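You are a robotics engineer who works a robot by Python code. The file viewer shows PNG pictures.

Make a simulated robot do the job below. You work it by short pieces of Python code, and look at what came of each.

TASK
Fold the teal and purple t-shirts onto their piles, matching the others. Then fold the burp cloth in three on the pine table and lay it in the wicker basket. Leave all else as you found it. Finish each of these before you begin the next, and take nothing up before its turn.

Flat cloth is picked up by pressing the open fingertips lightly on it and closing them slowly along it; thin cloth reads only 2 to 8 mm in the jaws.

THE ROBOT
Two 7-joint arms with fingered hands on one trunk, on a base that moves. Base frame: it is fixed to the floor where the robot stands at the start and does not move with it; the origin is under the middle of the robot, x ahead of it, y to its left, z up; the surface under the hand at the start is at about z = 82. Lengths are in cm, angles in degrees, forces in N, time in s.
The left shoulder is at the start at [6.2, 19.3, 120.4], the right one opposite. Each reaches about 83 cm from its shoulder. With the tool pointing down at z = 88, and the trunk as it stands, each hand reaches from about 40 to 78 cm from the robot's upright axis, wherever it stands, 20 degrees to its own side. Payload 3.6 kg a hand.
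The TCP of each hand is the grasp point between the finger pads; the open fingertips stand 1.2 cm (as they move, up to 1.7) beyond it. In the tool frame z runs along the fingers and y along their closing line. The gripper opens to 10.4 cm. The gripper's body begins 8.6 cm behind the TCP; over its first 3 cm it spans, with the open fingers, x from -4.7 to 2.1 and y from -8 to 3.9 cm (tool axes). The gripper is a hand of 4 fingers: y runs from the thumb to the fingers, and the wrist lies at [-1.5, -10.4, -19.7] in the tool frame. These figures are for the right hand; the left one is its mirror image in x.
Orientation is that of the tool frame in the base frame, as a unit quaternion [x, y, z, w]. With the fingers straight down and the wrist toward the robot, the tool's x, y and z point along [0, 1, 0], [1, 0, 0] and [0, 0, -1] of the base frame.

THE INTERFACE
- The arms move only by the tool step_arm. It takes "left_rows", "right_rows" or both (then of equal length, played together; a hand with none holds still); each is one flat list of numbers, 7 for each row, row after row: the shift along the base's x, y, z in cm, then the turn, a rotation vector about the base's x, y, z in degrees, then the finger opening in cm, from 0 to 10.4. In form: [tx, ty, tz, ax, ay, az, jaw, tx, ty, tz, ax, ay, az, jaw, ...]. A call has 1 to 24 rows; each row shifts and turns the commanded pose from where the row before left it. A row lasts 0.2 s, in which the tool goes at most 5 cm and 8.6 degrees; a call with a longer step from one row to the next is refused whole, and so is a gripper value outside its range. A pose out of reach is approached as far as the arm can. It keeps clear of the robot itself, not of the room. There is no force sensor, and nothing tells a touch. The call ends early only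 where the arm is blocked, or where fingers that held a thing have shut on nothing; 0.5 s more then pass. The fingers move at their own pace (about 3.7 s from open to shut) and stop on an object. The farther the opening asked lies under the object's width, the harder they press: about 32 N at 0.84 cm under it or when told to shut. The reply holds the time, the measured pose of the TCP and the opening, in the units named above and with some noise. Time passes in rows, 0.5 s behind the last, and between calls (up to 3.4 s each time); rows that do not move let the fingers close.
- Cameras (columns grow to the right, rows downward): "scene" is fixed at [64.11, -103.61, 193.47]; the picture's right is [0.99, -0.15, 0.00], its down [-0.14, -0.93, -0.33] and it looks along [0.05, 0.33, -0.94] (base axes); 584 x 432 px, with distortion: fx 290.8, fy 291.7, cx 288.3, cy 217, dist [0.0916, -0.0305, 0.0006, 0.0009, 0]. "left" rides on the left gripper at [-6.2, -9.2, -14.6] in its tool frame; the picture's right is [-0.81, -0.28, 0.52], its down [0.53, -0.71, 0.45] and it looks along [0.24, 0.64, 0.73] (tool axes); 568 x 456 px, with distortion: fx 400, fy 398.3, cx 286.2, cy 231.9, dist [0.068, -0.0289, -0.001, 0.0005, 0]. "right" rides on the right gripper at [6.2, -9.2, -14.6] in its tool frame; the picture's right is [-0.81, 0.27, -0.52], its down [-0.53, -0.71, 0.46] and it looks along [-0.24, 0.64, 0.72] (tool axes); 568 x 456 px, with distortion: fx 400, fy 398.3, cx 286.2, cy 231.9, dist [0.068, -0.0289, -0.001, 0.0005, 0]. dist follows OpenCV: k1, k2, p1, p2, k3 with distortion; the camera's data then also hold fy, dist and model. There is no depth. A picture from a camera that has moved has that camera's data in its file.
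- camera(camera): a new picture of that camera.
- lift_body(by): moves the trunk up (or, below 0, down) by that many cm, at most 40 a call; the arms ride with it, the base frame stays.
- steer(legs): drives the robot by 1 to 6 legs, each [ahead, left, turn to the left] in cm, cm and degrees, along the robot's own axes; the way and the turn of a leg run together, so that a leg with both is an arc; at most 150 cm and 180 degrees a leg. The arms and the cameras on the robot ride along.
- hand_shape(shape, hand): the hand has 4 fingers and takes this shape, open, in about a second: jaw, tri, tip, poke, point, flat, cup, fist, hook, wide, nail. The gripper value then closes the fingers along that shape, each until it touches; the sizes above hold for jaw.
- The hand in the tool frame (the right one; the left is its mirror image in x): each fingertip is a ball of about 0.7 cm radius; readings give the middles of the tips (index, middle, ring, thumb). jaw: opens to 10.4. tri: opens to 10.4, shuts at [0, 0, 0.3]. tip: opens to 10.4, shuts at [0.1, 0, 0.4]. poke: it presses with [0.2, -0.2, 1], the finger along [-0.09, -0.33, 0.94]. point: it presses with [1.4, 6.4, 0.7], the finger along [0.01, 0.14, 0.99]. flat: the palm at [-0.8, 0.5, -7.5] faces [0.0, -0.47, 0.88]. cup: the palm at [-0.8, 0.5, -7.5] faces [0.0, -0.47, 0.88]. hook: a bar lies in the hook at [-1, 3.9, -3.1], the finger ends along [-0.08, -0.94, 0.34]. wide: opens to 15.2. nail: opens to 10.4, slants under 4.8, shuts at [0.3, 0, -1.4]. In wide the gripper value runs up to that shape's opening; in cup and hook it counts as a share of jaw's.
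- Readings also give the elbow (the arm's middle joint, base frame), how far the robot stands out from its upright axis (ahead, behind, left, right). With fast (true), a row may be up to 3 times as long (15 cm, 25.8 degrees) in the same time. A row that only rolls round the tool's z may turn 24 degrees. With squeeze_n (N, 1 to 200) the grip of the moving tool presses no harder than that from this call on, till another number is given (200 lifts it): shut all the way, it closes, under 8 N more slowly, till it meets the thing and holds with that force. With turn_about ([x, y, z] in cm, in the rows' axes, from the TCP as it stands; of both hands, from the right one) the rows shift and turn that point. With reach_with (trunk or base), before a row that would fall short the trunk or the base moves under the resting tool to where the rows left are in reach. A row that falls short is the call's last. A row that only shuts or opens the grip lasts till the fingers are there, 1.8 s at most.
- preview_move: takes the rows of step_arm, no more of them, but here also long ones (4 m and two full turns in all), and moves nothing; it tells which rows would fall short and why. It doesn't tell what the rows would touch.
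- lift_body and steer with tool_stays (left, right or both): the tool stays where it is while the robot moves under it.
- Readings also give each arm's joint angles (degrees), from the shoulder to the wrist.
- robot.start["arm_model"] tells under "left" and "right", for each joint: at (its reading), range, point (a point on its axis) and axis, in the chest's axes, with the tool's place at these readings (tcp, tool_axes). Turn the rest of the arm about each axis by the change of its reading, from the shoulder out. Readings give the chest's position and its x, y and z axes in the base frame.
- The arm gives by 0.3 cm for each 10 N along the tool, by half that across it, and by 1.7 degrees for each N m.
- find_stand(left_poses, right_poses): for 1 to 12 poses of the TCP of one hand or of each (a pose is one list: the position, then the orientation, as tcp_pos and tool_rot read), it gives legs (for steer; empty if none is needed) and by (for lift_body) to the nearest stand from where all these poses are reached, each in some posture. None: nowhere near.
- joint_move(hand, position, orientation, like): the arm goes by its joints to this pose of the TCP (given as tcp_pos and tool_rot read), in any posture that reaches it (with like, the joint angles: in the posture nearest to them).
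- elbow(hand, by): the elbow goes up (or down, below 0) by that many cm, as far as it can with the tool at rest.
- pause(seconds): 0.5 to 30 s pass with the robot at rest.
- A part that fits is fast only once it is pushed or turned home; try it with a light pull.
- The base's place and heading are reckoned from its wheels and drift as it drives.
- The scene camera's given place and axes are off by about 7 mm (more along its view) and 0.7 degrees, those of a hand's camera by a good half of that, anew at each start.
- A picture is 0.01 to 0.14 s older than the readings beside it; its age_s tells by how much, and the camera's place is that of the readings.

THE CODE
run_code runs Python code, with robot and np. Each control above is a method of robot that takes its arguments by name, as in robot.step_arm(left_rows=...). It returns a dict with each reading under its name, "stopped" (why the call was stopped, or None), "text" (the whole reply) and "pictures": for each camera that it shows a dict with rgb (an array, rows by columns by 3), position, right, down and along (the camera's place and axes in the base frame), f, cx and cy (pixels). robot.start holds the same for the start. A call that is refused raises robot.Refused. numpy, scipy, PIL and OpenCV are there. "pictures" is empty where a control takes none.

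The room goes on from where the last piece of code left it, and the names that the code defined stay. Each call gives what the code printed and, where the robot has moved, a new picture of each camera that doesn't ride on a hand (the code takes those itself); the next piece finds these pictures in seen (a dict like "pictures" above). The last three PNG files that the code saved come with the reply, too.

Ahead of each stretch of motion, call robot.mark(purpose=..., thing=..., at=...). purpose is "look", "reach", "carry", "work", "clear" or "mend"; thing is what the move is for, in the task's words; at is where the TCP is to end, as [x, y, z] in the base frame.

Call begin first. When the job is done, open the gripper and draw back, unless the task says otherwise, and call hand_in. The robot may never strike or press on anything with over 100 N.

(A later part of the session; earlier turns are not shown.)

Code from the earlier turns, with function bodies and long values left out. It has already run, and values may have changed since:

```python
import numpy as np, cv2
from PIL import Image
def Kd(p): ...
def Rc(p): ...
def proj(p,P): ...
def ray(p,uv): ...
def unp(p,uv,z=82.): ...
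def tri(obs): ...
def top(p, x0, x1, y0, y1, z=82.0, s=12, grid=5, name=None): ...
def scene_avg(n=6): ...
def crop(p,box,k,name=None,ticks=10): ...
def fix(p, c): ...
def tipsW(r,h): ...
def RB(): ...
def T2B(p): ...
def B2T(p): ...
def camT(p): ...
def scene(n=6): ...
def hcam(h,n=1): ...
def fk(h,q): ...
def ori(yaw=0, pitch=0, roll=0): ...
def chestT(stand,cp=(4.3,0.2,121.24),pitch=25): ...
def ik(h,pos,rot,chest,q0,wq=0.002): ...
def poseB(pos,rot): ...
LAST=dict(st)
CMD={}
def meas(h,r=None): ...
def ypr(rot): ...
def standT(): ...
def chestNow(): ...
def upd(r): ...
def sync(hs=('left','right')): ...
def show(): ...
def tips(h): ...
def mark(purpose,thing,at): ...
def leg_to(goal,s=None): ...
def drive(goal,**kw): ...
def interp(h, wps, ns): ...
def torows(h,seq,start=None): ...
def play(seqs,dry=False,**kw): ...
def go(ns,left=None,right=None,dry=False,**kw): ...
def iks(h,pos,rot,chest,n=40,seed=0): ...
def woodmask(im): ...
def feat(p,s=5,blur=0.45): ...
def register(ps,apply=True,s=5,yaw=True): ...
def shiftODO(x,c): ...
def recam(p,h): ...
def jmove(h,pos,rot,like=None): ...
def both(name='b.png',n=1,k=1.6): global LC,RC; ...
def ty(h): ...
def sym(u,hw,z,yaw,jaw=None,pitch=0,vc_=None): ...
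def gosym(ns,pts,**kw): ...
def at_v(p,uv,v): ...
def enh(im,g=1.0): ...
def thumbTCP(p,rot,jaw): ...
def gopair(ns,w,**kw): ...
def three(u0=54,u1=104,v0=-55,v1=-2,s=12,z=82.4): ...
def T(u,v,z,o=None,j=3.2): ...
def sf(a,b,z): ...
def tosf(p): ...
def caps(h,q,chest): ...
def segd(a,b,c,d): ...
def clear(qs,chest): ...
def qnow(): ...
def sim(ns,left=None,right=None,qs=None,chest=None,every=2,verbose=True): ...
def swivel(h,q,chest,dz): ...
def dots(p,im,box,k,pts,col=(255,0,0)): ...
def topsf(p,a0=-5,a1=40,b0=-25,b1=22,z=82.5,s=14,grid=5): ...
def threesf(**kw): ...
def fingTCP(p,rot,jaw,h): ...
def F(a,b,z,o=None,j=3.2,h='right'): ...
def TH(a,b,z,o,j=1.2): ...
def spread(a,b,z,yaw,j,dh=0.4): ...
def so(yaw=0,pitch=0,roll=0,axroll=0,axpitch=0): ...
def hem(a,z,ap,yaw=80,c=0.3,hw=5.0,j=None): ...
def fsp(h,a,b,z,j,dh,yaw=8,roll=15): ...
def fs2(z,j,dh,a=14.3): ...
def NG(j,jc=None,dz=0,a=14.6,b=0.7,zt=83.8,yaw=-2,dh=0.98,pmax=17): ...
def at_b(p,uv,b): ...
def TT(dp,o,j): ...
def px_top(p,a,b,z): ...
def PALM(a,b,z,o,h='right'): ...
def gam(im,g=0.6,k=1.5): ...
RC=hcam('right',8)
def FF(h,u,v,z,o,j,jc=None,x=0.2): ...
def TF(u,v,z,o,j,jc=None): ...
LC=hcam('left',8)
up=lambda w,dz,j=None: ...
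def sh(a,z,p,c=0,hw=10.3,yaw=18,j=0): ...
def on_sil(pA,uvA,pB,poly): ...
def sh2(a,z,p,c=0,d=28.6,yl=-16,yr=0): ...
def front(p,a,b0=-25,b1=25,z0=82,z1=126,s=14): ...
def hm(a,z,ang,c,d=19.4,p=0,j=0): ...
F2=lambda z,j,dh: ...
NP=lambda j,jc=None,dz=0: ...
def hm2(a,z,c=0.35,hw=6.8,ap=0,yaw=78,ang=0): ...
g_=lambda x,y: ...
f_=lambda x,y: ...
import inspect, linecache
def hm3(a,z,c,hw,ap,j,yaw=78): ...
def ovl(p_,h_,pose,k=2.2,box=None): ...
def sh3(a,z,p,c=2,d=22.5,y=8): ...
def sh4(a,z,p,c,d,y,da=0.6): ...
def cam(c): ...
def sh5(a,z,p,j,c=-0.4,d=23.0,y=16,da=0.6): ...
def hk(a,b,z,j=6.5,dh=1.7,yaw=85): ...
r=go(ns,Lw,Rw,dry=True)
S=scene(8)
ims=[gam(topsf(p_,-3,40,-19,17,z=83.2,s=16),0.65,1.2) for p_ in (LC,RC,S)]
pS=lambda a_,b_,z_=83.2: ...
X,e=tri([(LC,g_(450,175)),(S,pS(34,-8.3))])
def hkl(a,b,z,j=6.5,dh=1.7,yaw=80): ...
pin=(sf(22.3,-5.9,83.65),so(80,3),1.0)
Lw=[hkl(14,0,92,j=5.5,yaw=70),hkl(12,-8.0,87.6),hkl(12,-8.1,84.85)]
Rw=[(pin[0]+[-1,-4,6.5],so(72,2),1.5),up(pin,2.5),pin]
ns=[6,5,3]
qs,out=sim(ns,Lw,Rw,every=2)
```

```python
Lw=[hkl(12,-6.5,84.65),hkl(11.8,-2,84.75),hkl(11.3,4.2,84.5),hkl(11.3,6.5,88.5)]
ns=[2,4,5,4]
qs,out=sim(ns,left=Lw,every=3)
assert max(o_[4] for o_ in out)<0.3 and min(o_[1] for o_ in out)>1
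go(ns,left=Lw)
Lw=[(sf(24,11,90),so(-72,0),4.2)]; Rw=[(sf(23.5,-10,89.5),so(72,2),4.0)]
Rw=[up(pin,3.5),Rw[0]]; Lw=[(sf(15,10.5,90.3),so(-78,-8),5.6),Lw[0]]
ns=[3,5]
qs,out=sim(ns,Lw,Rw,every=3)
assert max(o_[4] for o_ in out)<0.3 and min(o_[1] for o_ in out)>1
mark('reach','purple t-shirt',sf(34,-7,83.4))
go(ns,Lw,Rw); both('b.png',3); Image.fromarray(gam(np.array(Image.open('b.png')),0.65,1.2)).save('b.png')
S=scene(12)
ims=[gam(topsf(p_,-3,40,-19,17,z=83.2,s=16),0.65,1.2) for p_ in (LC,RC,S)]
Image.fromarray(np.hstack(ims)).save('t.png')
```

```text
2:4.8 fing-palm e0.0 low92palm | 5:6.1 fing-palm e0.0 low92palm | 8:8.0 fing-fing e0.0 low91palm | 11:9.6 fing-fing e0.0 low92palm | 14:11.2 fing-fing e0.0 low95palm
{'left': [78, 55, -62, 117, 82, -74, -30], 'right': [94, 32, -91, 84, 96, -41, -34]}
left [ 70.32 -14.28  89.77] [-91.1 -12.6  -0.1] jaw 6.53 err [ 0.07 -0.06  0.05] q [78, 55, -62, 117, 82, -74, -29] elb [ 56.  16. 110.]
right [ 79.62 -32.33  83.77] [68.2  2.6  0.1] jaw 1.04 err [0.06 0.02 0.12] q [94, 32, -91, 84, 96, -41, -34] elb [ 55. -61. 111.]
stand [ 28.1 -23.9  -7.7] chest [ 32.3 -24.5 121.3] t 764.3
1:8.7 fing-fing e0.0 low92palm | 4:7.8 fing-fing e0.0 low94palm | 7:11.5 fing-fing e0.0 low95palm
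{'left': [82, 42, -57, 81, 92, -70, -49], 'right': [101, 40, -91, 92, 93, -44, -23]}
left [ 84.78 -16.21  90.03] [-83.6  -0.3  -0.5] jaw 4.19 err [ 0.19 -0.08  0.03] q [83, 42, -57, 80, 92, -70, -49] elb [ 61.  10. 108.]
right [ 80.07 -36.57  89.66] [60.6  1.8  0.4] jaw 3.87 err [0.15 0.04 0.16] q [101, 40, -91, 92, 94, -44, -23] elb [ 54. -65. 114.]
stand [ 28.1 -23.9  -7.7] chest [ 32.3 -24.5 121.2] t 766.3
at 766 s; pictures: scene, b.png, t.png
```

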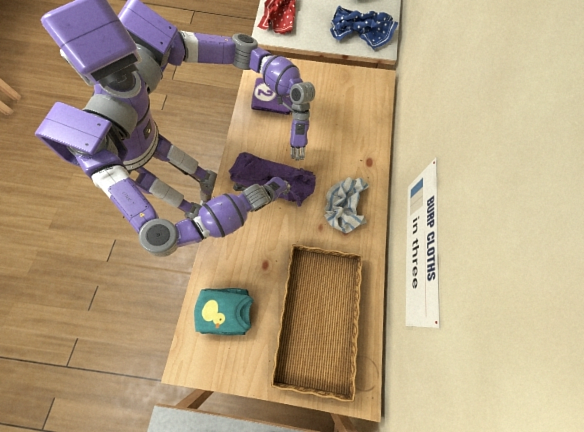

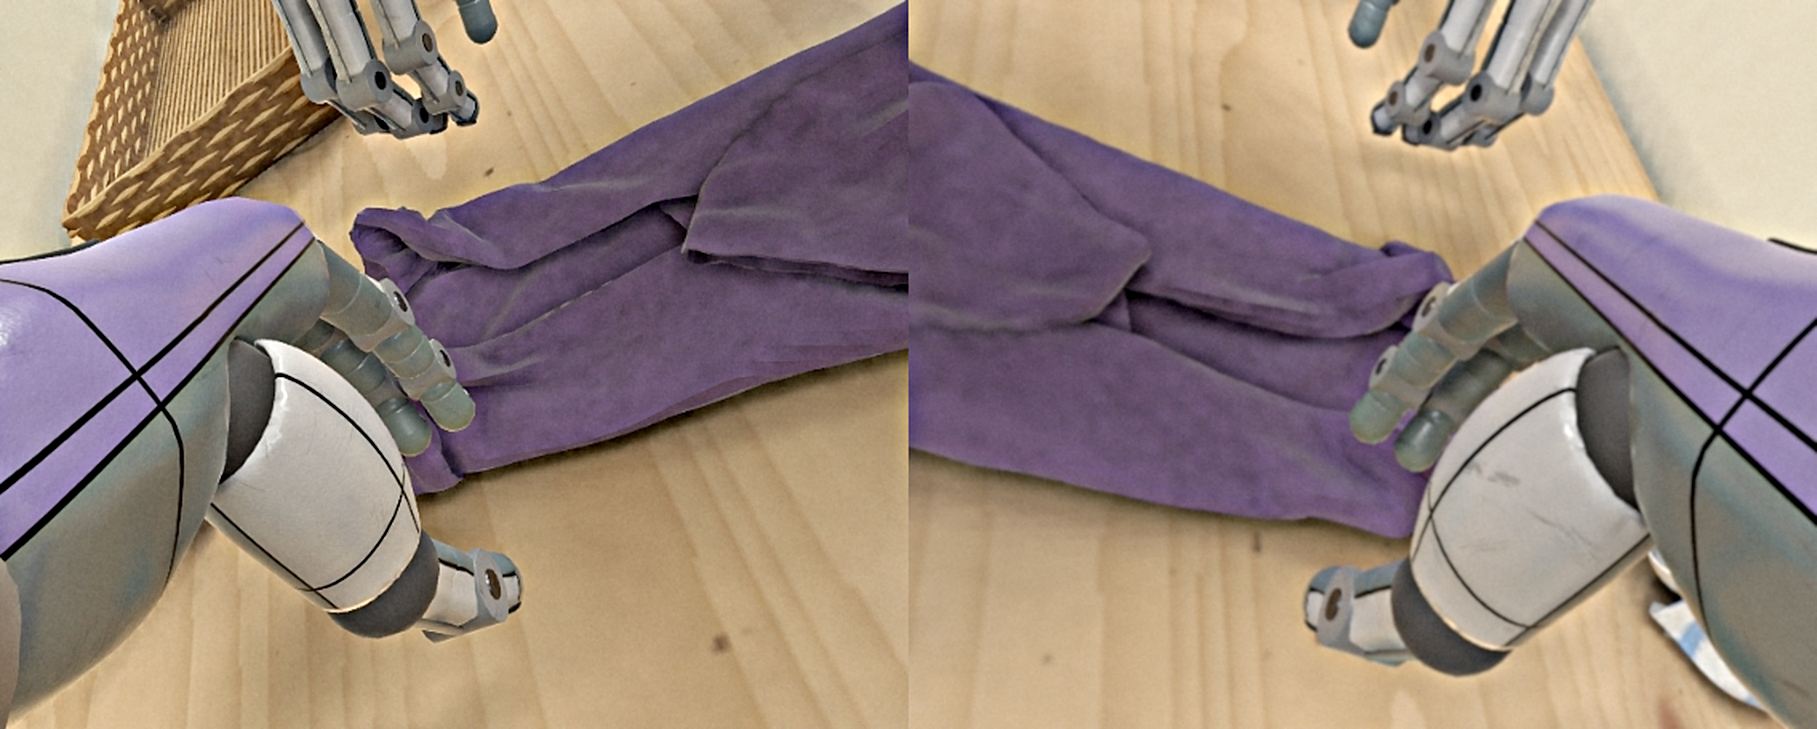

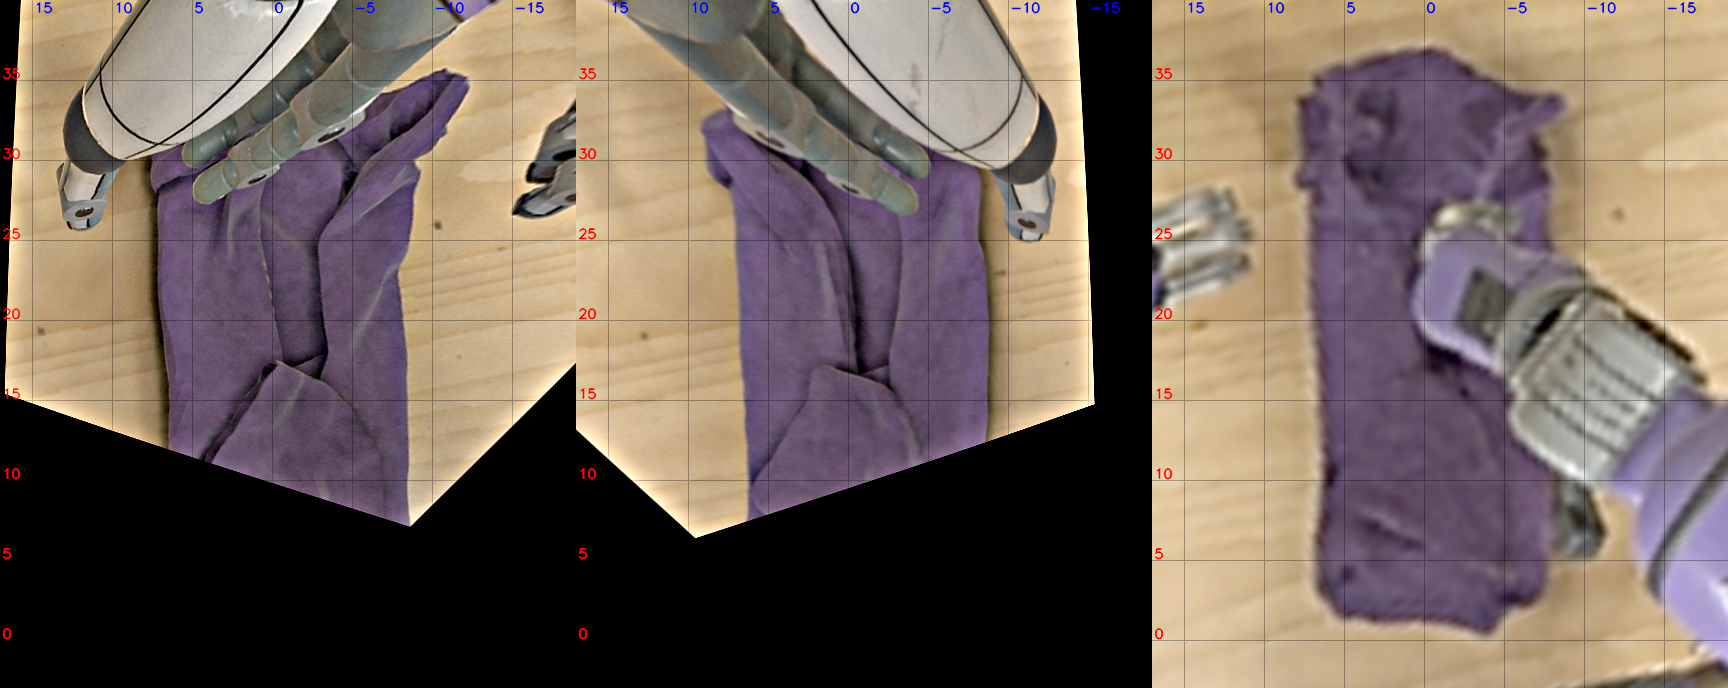

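```python
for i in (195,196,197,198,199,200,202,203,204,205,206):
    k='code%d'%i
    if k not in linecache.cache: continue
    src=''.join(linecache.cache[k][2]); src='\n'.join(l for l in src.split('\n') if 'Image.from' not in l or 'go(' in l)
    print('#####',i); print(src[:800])
def hp(a,z,hw,j,pitch=4,yaw=70,c=-0.35,ap=6): return (sf(a,c+hw,z),so(-yaw,pitch,0,0,ap),j),(sf(a,c-hw,z),so(yaw,pitch,0,0,ap),j)
w=[hp(30,86,13,3.8,10),hp(31.3,84.4,12,3.8,12),hp(33.0,84.4,6.3,3.8,12),hp(33.2,83.4,6.3,3.8,5)]
qs,out=sim([4,2,6,3],[x[0] for x in w],[x[1] for x in w],every=2)
```

```text
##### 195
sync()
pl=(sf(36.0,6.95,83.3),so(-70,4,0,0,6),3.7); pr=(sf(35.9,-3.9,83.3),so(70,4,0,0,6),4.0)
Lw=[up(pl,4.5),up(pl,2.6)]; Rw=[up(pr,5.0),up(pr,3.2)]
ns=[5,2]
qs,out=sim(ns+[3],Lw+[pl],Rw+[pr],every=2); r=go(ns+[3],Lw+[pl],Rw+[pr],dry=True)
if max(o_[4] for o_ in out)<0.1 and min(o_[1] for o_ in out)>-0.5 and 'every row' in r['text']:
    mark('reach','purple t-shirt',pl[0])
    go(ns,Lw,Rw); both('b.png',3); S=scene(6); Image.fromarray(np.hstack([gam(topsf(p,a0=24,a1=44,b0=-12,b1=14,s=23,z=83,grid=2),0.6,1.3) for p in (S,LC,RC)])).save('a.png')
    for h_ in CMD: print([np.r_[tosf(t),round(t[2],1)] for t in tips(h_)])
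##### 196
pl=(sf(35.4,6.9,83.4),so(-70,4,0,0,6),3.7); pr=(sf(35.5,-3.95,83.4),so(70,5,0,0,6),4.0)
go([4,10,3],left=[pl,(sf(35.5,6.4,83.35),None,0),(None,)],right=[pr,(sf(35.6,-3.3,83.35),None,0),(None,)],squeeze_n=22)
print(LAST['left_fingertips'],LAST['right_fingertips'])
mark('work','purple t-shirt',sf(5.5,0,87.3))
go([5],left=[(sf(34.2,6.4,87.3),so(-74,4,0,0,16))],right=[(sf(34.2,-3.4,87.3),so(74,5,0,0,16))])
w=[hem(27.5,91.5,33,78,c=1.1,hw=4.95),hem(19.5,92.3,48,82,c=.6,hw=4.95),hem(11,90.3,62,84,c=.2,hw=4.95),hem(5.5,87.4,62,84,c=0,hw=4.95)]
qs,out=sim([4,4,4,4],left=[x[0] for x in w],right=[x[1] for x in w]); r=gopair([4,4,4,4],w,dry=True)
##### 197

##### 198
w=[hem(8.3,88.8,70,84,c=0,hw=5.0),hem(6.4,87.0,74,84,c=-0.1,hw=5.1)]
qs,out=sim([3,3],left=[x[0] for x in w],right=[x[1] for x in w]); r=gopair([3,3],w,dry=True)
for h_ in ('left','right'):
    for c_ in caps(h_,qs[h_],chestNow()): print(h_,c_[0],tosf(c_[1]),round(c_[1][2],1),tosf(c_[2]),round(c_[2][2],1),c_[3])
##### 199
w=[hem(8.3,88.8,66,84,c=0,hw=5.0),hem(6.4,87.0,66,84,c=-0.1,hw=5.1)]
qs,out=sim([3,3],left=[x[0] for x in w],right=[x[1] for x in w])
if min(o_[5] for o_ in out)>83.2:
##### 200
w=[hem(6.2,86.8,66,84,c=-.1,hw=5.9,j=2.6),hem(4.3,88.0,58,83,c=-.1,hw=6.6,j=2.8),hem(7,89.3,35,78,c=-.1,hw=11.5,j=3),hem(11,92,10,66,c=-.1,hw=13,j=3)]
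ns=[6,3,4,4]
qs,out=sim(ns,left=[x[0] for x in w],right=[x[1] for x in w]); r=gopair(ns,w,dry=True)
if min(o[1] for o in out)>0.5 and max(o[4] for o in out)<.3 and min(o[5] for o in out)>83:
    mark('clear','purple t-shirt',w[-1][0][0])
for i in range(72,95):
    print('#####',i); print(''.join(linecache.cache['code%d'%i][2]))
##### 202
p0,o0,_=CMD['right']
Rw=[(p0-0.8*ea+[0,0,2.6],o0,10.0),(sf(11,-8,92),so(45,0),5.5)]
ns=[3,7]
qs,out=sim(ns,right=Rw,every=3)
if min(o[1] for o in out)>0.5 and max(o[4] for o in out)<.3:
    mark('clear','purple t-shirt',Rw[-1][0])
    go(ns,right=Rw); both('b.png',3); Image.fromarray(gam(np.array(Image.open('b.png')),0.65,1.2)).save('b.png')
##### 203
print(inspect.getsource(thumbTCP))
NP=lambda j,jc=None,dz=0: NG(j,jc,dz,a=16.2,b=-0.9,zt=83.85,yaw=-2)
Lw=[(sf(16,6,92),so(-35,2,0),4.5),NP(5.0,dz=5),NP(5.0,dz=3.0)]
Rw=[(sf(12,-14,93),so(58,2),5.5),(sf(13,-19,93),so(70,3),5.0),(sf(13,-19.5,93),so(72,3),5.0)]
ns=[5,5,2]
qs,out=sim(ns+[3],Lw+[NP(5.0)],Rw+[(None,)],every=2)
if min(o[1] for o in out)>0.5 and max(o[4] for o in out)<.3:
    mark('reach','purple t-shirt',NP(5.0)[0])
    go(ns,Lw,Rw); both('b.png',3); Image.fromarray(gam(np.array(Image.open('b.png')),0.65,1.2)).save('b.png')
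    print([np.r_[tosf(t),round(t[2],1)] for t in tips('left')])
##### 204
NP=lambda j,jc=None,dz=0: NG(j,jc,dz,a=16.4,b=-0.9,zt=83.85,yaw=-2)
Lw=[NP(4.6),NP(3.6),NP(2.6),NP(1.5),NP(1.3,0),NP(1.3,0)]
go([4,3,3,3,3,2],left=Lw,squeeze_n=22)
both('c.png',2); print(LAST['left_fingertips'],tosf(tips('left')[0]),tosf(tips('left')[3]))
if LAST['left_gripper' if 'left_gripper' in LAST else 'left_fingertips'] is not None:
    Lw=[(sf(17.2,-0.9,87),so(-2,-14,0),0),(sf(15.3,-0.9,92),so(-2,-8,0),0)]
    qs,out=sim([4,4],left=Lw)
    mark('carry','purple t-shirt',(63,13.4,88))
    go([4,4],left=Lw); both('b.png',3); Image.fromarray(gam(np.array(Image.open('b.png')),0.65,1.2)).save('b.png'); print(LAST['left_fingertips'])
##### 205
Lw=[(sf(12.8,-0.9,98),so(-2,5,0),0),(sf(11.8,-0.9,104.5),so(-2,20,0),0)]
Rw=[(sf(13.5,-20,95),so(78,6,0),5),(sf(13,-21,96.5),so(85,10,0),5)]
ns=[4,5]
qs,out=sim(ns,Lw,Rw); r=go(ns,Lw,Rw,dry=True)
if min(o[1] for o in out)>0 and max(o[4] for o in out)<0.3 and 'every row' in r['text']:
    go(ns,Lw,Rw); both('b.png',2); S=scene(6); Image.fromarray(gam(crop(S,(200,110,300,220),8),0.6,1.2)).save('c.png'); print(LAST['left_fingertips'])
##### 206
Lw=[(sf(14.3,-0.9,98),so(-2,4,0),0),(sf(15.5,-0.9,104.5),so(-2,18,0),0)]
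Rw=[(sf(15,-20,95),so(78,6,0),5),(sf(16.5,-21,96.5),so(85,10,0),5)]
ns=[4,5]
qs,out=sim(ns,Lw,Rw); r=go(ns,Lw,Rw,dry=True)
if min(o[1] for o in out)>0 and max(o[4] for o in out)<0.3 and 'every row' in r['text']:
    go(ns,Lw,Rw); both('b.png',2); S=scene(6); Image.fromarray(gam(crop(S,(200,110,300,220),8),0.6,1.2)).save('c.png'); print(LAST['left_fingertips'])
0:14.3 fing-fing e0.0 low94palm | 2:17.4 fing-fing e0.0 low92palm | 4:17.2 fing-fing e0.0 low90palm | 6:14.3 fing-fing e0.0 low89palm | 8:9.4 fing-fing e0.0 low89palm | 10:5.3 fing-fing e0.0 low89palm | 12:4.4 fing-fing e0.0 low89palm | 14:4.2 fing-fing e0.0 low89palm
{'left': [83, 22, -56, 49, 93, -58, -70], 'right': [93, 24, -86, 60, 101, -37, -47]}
at 766 s; pictures: none, as the robot has not moved
```

```python
w=[hp(29.5,86.2,13,3.8,10),hp(31.2,84.3,12.6,3.8,12),hp(32.7,84.15,5.9,5.0,10)]
ns=[4,2,8]
qs,out=sim(ns,[x[0] for x in w],[x[1] for x in w],every=2)
assert max(o_[4] for o_ in out)<0.1 and min(o_[1] for o_ in out)>1
mark('reach','purple t-shirt',w[-1][1][0])
gopair(ns,w); both('b.png',3); Image.fromarray(gam(np.array(Image.open('b.png')),0.65,1.2)).save('b.png')
S=scene(8)
ims=[gam(topsf(p_,18,42,-13,13,z=83.0,s=23,grid=2),0.65,1.2) for p_ in (LC,RC,S)]
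Image.fromarray(np.hstack(ims)).save('t.png')
for h_ in CMD: print([np.r_[tosf(t),round(t[2],1)].tolist() for t in tips(h_)])
```

```text
1:16.2 fing-fing e0.0 low93palm | 3:17.9 fing-fing e0.0 low91palm | 5:17.2 fing-fing e0.0 low89palm | 7:15.4 fing-fing e0.0 low89palm | 9:12.4 fing-fing e0.0 low89palm | 11:8.5 fing-fing e0.0 low89palm | 13:3.7 fing-fing e0.0 low89palm
{'left': [80, 24, -53, 52, 97, -58, -72], 'right': [91, 26, -83, 64, 104, -34, -50]}
left [ 92.18 -23.26  84.17] [-82.4  12.    5.6] jaw 4.88 err [ 0.15 -0.06  0.02] q [80, 24, -52, 52, 95, -58, -72] elb [ 63.   1. 105.]
right [ 89.8  -34.68  84.27] [59.2 12.1 -5.6] jaw 4.97 err [0.12 0.08 0.12] q [91, 26, -83, 63, 104, -34, -50] elb [ 57. -58. 109.]
stand [ 28.1 -23.9  -7.7] chest [ 32.3 -24.5 121.2] t 769.4
[[33.5, 2.3, 84.4], [35.0, 2.9, 84.6], [36.6, 3.4, 85.1], [31.9, 8.5, 83.2]]
[[33.3, -2.9, 84.5], [34.9, -3.5, 84.7], [36.5, -4.2, 85.2], [31.8, -9.2, 83.3]]
at 769 s; pictures: scene, b.png, t.png
```

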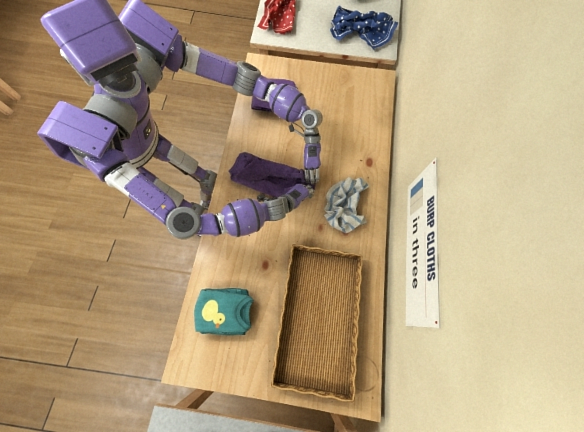

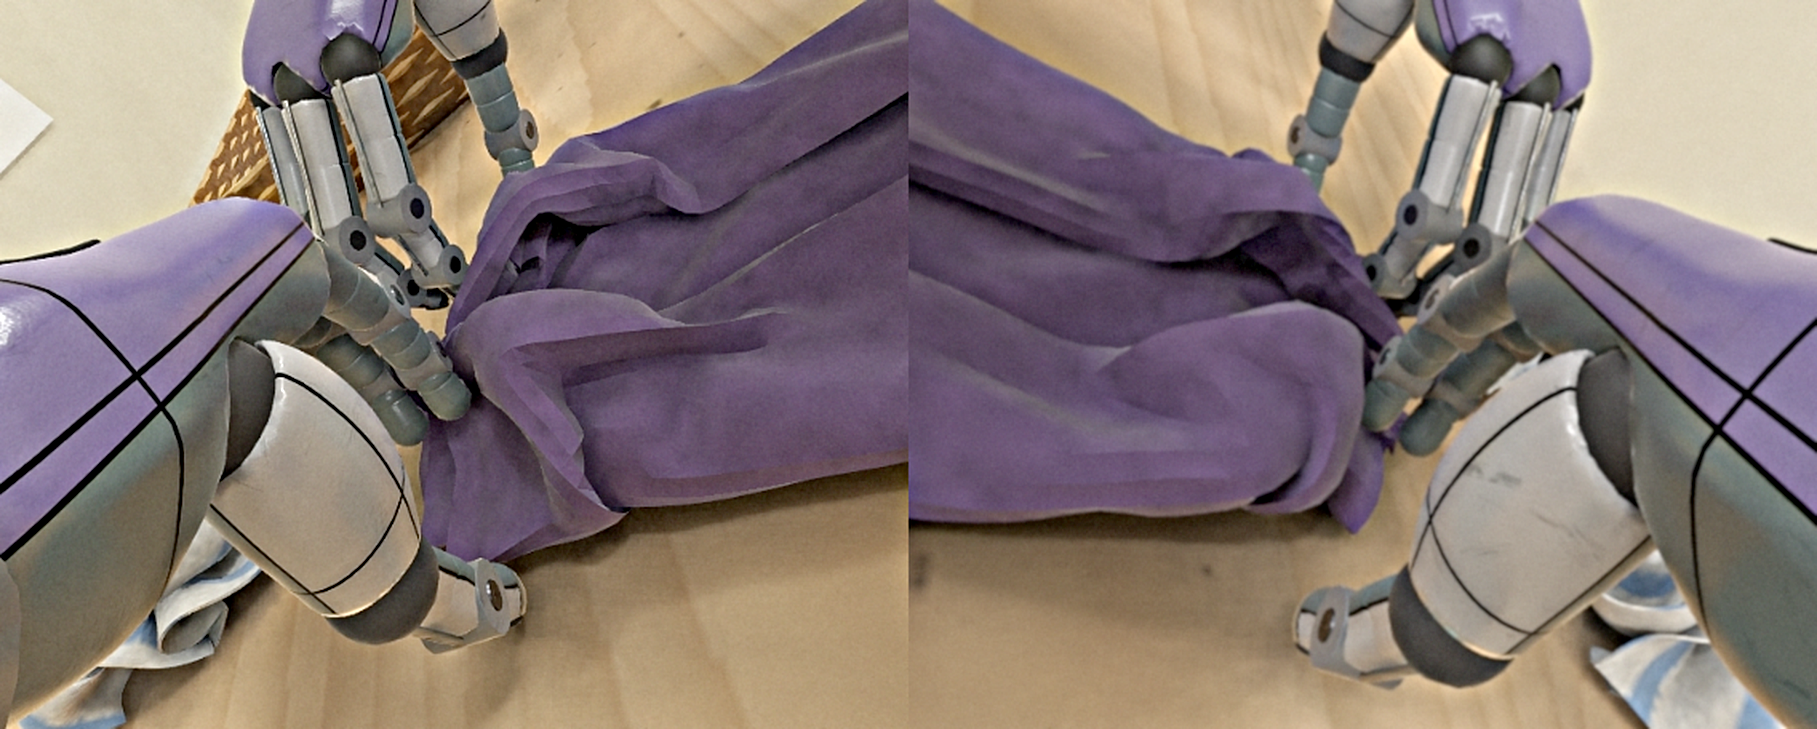

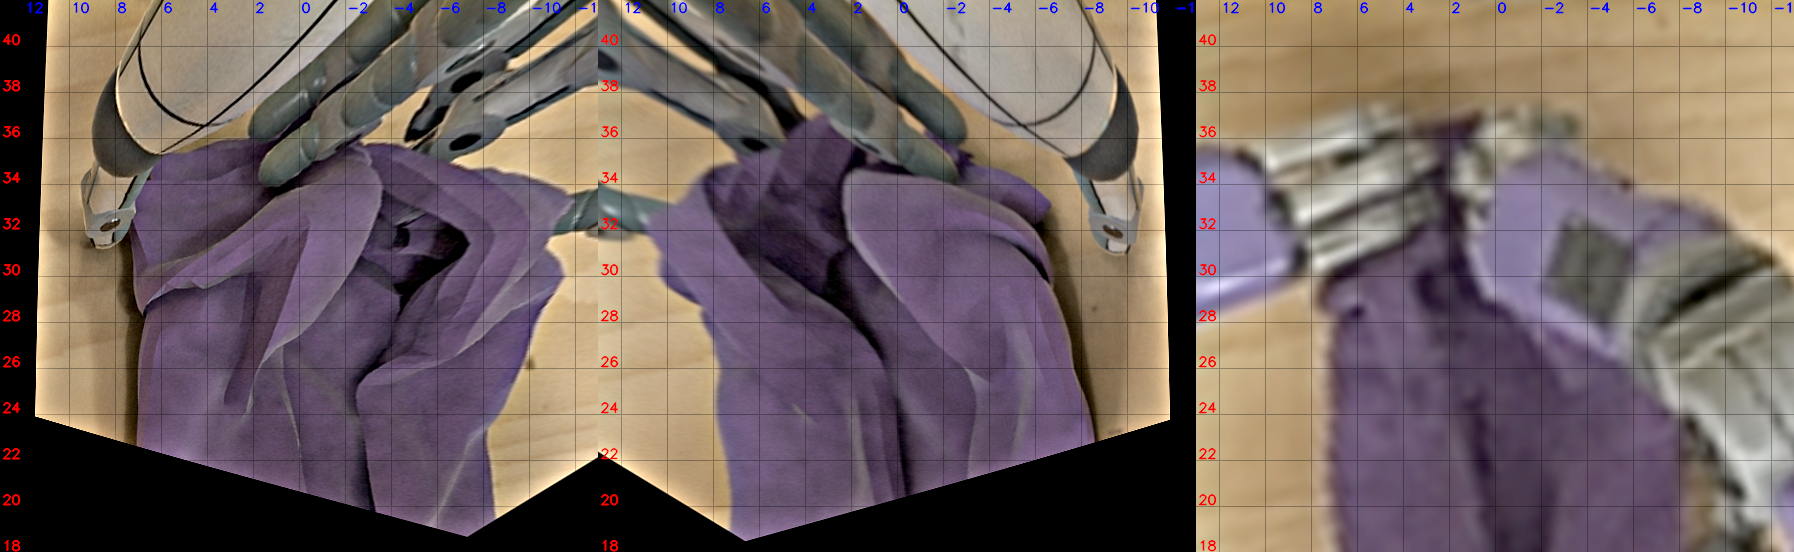

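```python
pl=(sf(33.2,5.6,83.4),so(-75,5,0,0,5),4.0); pr=(sf(32.9,-5.2,83.4),so(74,5,0,0,5),3.8)
Lw=[pl,(sf(33.3,5.3,83.35),None,0),(None,)]; Rw=[pr,(sf(33.0,-4.8,83.35),None,0),(None,)]
qs,out=sim([4,10,3],Lw,Rw,every=4)
assert max(o_[4] for o_ in out)<0.1 and min(o_[1] for o_ in out)>0.5
go([4,10,3],left=Lw,right=Rw,squeeze_n=22)
print(LAST['left_fingertips'],LAST['right_fingertips'])
mark('work','purple t-shirt',sf(6,-5.8,87.3))
go([5],left=[(sf(32.4,5.2,87.3),so(-76,4,0,0,16))],right=[(sf(32.3,-5.3,87.3),so(76,5,0,0,16))])
both('b.png',3); Image.fromarray(gam(np.array(Image.open('b.png')),0.65,1.2)).save('b.png')
print(LAST['left_fingertips'],LAST['right_fingertips'])
w=[hem(26.8,91.0,33,78,c=-0.3,hw=5.3),hem(19.5,92.0,48,82,c=-.6,hw=5.3),hem(11.5,90.3,62,84,c=-.9,hw=5.3)]
qs,out=sim([4,4,4],left=[x[0] for x in w],right=[x[1] for x in w]); r=gopair([4,4,4],w,dry=True)
```

```text
0:3.2 fing-fing e0.0 low89palm | 4:2.1 fing-fing e0.0 low89palm | 8:1.7 fing-fing e0.0 low89palm | 12:1.5 fing-fing e0.0 low89palm | 16:1.5 fing-fing e0.0 low89palm
{'left': [85, 18, -54, 40, 94, -64, -77], 'right': [93, 19, -84, 54, 105, -41, -53]}
left [ 92.66 -23.63  83.47] [-86.8   6.2   4.7] jaw 0.59 err [ 0.09 -0.07  0.12] q [86, 18, -54, 40, 94, -64, -77] elb [ 65.  -2. 107.]
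right [ 90.31 -33.38  83.59] [62.6  6.4 -4.4] jaw 0.55 err [0.05 0.02 0.24] q [93, 19, -84, 54, 104, -42, -53] elb [ 58. -55. 109.]
stand [ 28.1 -23.9  -7.7] chest [ 32.2 -24.5 121.3] t 775.5
[[-0.47, 0.93, 0.37], [1.22, 0.74, 0.34], [2.76, 0.48, 0.03], [-0.11, -0.33, 0.01]] [[0.79, 1.01, 0.36], [-1.11, 0.7, 0.23], [-2.76, 0.58, -0.01], [0.12, -0.3, 0.03]]
left [ 91.79 -23.54  87.37] [-88.7   7.7  15.3] jaw 0.57 err [ 0.12 -0.05  0.07] q [82, 29, -57, 66, 90, -55, -67] elb [ 63.   4. 106.]
right [ 89.56 -33.75  87.42] [ 66.2   8.5 -15.3] jaw 0.3 err [0.08 0.   0.12] q [98, 28, -90, 73, 93, -32, -42] elb [ 57. -60. 112.]
stand [ 28.1 -23.9  -7.7] chest [ 32.3 -24.5 121.2] t 777.0
[[-0.47, 0.93, 0.37], [1.22, 0.74, 0.34], [2.76, 0.48, 0.03], [-0.11, -0.33, 0.01]] [[0.29, 1.1, 0.39], [-1.11, 0.7, 0.23], [-2.82, 0.24, 0.03], [-0.15, -0.27, 0.1]]
1:1.8 fing-fing e0.0 low94palm | 3:1.8 fing-fing e0.0 low95palm | 5:1.7 fing-fing e0.0 low95cam | 7:1.6 fing-fing e0.0 low94cam | 9:1.5 fing-fing e0.0 low91cam | 11:1.5 fing-fing e0.0 low88cam
{'left': [21, 56, -33, 133, 27, -17, -52], 'right': [49, 47, -72, 134, -23, -43, -2]}
left rows 12 max step 2.18 4.3
right rows 12 max step 2.18 4.3
every row is in reach
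left fingertips at the last pose, as now bent (base frame): [[62.3, -40.9, 89.9], [63.1, -40.9, 91.4], [63.8, -40.7, 92.9], [62.9, -39.6, 90.2]]
right fingertips at the last pose, as now bent (base frame): [[58.3, -48.2, 90.1], [58.4, -49.0, 91.4], [58.8, -49.7, 92.9], [57.6, -49.5, 90.5]]
at 777 s; pictures: scene, b.png
```

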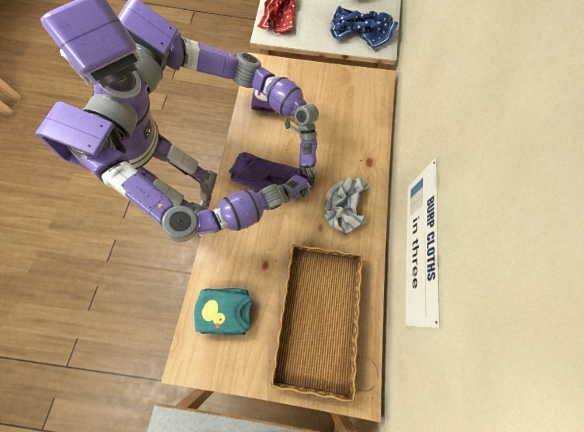

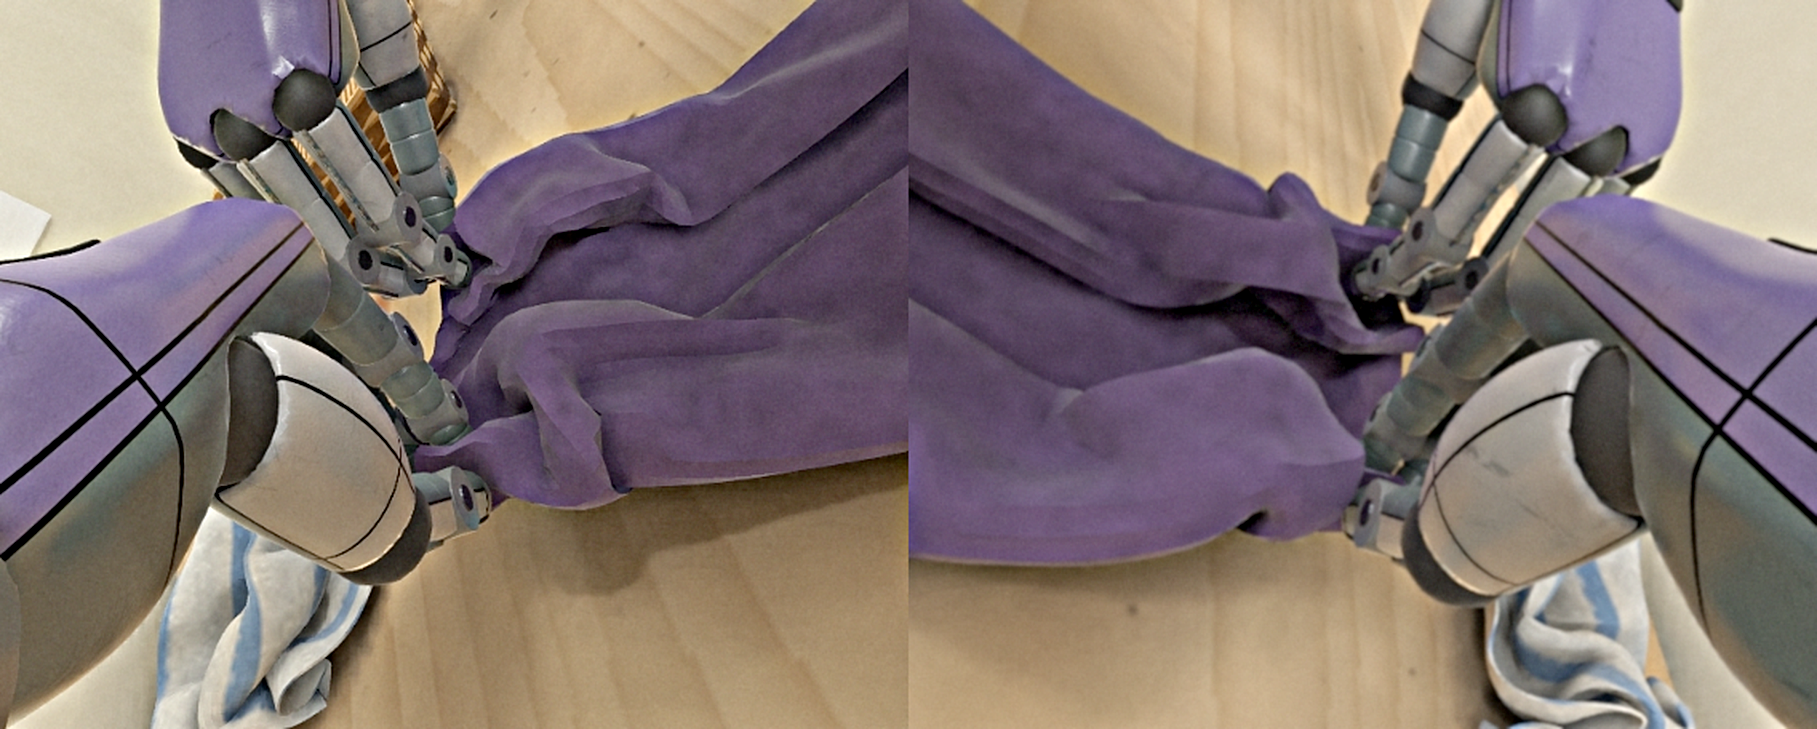

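```python
w=[hem(26.8,91.0,33,78,c=-0.3,hw=5.4),hem(19.5,92.0,48,82,c=-.6,hw=5.5),hem(11.5,90.3,62,84,c=-.9,hw=5.5),hem(8.6,88.8,66,84,c=-1.0,hw=5.5)]
ns=[4,4,4,3]
qs,out=sim(ns,left=[x[0] for x in w],right=[x[1] for x in w],every=3)
assert max(o_[4] for o_ in out)<0.2 and min(o_[5] for o_ in out)>83.2
gopair(ns,w); both('b.png',3); Image.fromarray(gam(np.array(Image.open('b.png')),0.65,1.2)).save('b.png')
S=scene(10)
ims=[gam(topsf(p_,-3,28,-14,12,z=83.6,s=23,grid=2),0.65,1.2) for p_ in (LC,RC,S)]
Image.fromarray(np.hstack(ims)).save('t.png')
```

```text
2:1.9 fing-fing e0.0 low95palm | 5:2.0 fing-fing e0.0 low95cam | 8:2.0 fing-fing e0.0 low92cam | 11:1.9 fing-fing e0.0 low88cam | 14:1.9 fing-fing e0.0 low86cam
{'left': [8, 54, -28, 133, 24, -10, -59], 'right': [37, 46, -69, 134, -37, -39, -2]}
left [ 68.32 -19.46  88.86] [-103.2    7.4   66.2] jaw 0.53 err [ 0.11 -0.04  0.06] q [10, 55, -31, 133, 11, -10, -46] elb [ 38.  19. 101.]
right [ 66.04 -30.11  88.96] [ 80.5   7.6 -65.8] jaw 0.23 err [0.02 0.09 0.16] q [51, 48, -83, 135, -40, -46, 8] elb [ 39. -66. 100.]
stand [ 28.1 -23.9  -7.7] chest [ 32.3 -24.5 121.3] t 780.8
at 781 s; pictures: scene, b.png, t.png
```

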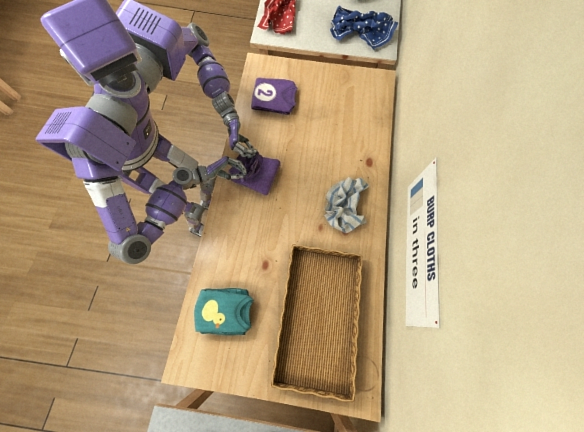

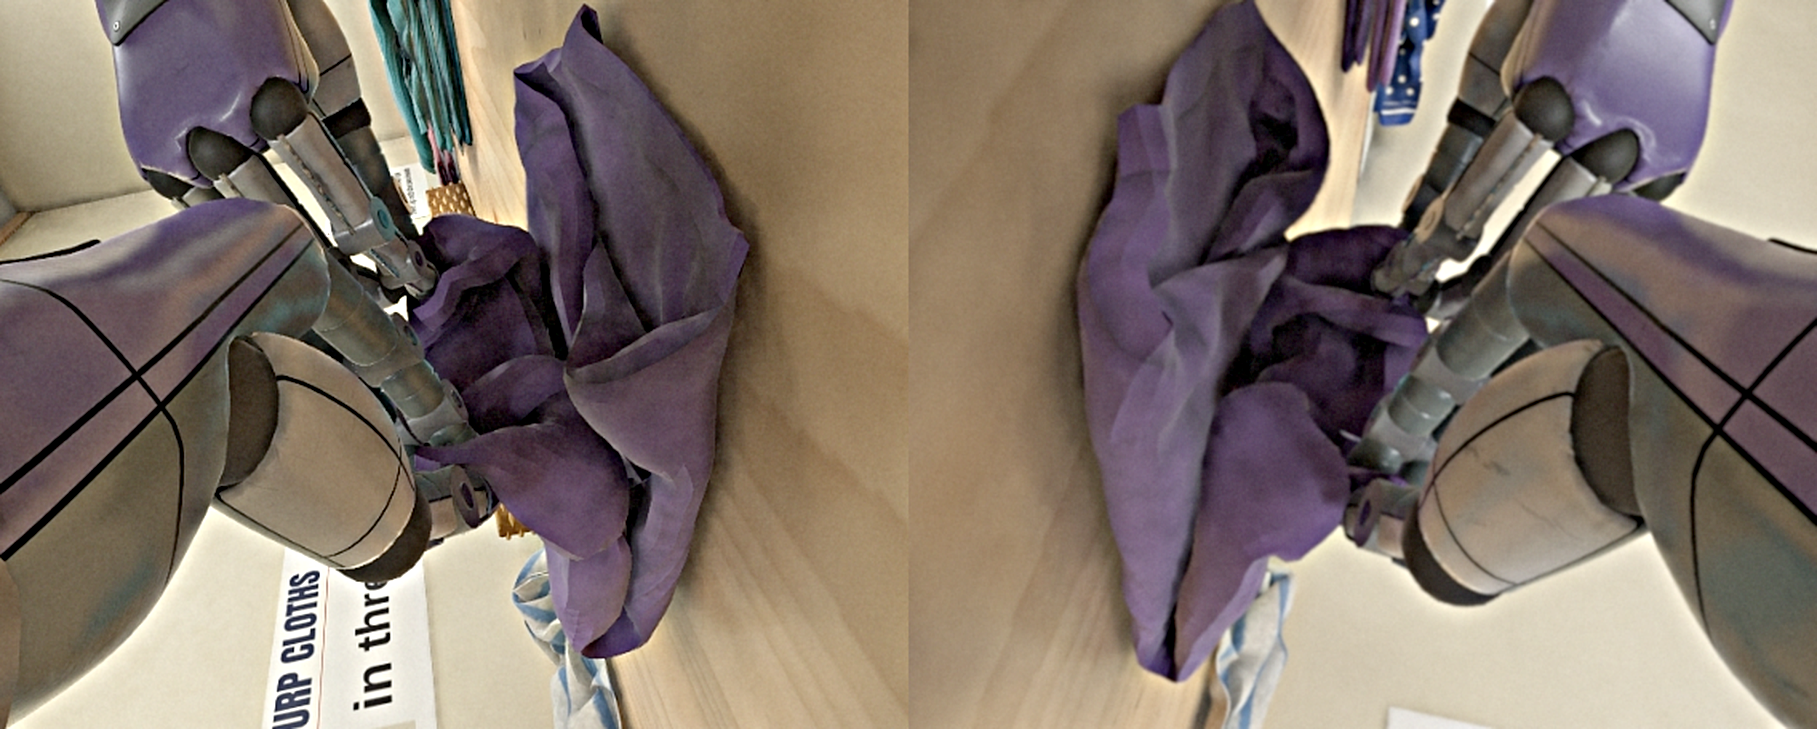

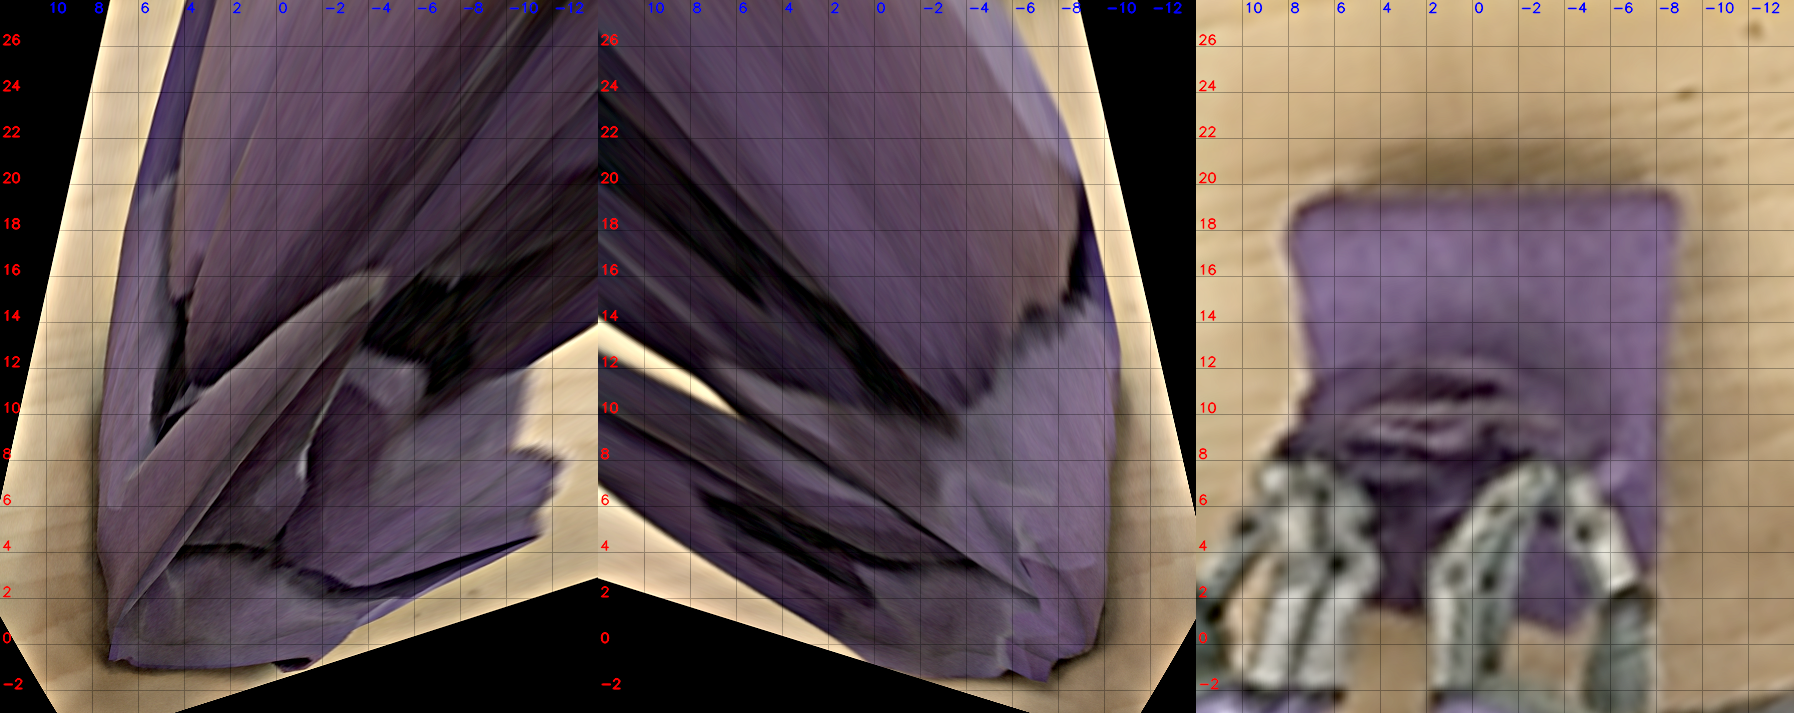

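```python
w=[hem(6.7,87.1,66,84,c=-1.0,hw=5.7),hem(6.5,86.9,66,84,c=-1.0,hw=6.3,j=2.6),hem(4.5,88.2,58,83,c=-1,hw=7.0,j=2.8),hem(7,89.5,35,78,c=-1,hw=11.5,j=3),hem(11,92,10,66,c=-1,hw=13,j=3)]
ns=[3,6,3,4,4]
qs,out=sim(ns,left=[x[0] for x in w],right=[x[1] for x in w]); r=gopair(ns,w,dry=True)
assert min(o_[1] for o_ in out)>0.5 and max(o_[4] for o_ in out)<.3 and min(o_[5] for o_ in out)>83 and 'every row' in r['text']
gopair(ns[:1],w[:1])
mark('clear','purple t-shirt',w[-1][1][0])
gopair(ns[1:],w[1:]); both('b.png',3); Image.fromarray(gam(np.array(Image.open('b.png')),0.65,1.2)).save('b.png')
S=scene(10)
ims=[gam(topsf(p_,-3,24,-14,12,z=84.2,s=23,grid=2),0.65,1.2) for p_ in (LC,RC,S)]
Image.fromarray(np.hstack(ims)).save('t.png')
```

```text
1:2.2 fing-fing e0.0 low84cam | 3:2.5 fing-fing e0.0 low84cam | 5:2.8 fing-fing e0.0 low84cam | 7:3.2 fing-fing e0.0 low84cam | 9:3.9 fing-fing e0.0 low85cam | 11:4.9 fing-fing e0.0 low87cam | 13:9.3 fing-fing e0.1 low90cam | 15:14.2 fing-fing e0.0 low94palm | 17:16.4 fing-fing e0.0 low95palm | 19:17.8 fing-fing e0.0 low97palm
{'left': [46, 66, -32, 124, 83, -51, -35], 'right': [83, 64, -79, 134, 51, -43, 12]}
left rows 20 max step 1.63 6.9
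right rows 20 max step 1.69 6.9
right hand would fall short: row 14 (row 14: joint 4 at its end (1 is at the shoulder); short by 0.5 cm and 2.0 degrees; another posture of the arm reaches the last pose; with reach_with the robot looks for a place from which the rows are in reach)
left fingertips at the last pose, as now bent (base frame): [[65.4, -34.1, 91.7], [67.1, -33.9, 92.0], [68.7, -33.6, 92.5], [65.9, -32.6, 91.9]]
right fingertips at the last pose, as now bent (base frame): [[54.2, -54.9, 91.9], [54.6, -56.2, 92.2], [55.3, -57.8, 92.6], [53.3, -56.1, 92.0]]
Traceback (most recent call last):
  File "code268", line 5, in <module>
    assert min(o_[1] for o_ in out)>0.5 and max(o_[4] for o_ in out)<.3 and min(o_[5] for o_ in out)>83 and 'every row' in r['text']
           ^^^^^^^^^^^^^^^^^^^^^^^^^^^^^^^^^^^^^^^^^^^^^^^^^^^^^^^^^^^^^^^^^^^^^^^^^^^^^^^^^^^^^^^^^^^^^^^^^^^^^^^^^^^^^^^^^^^^^^^^^
AssertionError
at 781 s; pictures: scene
```

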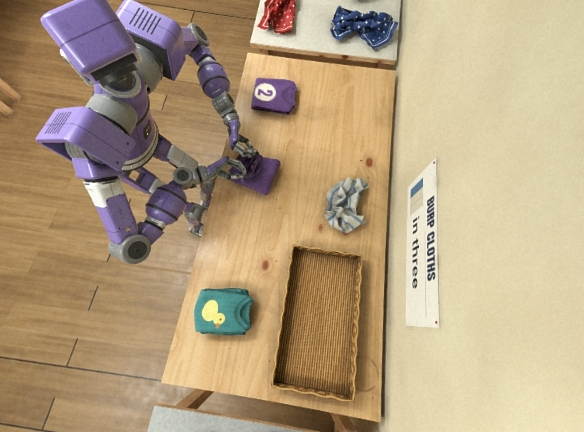

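```python
w=[hem(6.7,87.1,66,84,c=-1.0,hw=5.7),hem(6.5,86.9,66,84,c=-1.0,hw=6.3,j=2.6),hem(5.0,88.2,58,83,c=-1,hw=7.0,j=2.8),hem(8.5,89.7,35,80,c=-1,hw=11.5,j=3),hem(12,92,10,66,c=-1,hw=13,j=3)]
ns=[3,6,3,4,4]
qs,out=sim(ns,left=[x[0] for x in w],right=[x[1] for x in w]); r=gopair(ns,w,dry=True)
assert min(o_[1] for o_ in out)>0.5 and max(o_[4] for o_ in out)<.3 and min(o_[5] for o_ in out)>83 and 'every row' in r['text']
gopair(ns[:1],w[:1])
mark('clear','purple t-shirt',w[-1][1][0])
gopair(ns[1:],w[1:]); both('b.png',3); Image.fromarray(gam(np.array(Image.open('b.png')),0.65,1.2)).save('b.png')
S=scene(10)
ims=[gam(topsf(p_,-3,24,-14,12,z=84.2,s=23,grid=2),0.65,1.2) for p_ in (LC,RC,S)]
Image.fromarray(np.hstack(ims)).save('t.png')
```

```text
1:2.2 fing-fing e0.0 low84cam | 3:2.5 fing-fing e0.0 low84cam | 5:2.8 fing-fing e0.0 low84cam | 7:3.2 fing-fing e0.0 low84cam | 9:3.9 fing-fing e0.0 low85cam | 11:4.9 fing-fing e0.0 low87cam | 13:9.3 fing-fing e0.0 low91cam | 15:14.1 fing-fing e0.0 low94palm | 17:16.3 fing-fing e0.0 low96palm | 19:17.8 fing-fing e0.0 low97palm
{'left': [49, 65, -34, 122, 83, -52, -35], 'right': [85, 63, -79, 132, 52, -42, 10]}
left rows 20 max step 1.84 7.1
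right rows 20 max step 1.87 7.1
every row is in reach
left fingertips at the last pose, as now bent (base frame): [[66.3, -34.6, 91.7], [68.0, -34.4, 92.1], [69.6, -34.1, 92.5], [66.8, -33.1, 91.9]]
right fingertips at the last pose, as now bent (base frame): [[55.1, -55.4, 91.9], [55.5, -56.7, 92.2], [56.2, -58.2, 92.6], [54.2, -56.5, 92.0]]
left [ 66.49 -18.89  87.12] [-103.2    7.4   66.2] jaw 0.53 err [ 0.11 -0.04  0.02] q [4, 54, -29, 132, 8, -7, -47] elb [ 36.  19. 101.]
right [ 64.18 -29.99  87.2 ] [ 80.6   7.8 -66.3] jaw 0.23 err [0.06 0.03 0.1 ] q [46, 48, -84, 133, -48, -45, 11] elb [ 37. -66.  99.]
stand [ 28.1 -23.9  -7.7] chest [ 32.3 -24.5 121.3] t 782.2
left [ 73.18 -12.82  92.03] [-78.5   8.7   8.7] jaw 2.82 err [ 0.15 -0.07  0.03] q [57, 68, -43, 122, 85, -48, -34] elb [ 49.  21. 110.]
right [ 67.94 -38.15  92.19] [55.5  8.9 -8.8] jaw 2.87 err [0.09 0.08 0.19] q [85, 63, -80, 132, 54, -42, 10] elb [ 43. -72. 113.]
stand [ 28.1 -23.9  -7.7] chest [ 32.3 -24.5 121.2] t 786.2
at 786 s; pictures: scene, b.png, t.png
```

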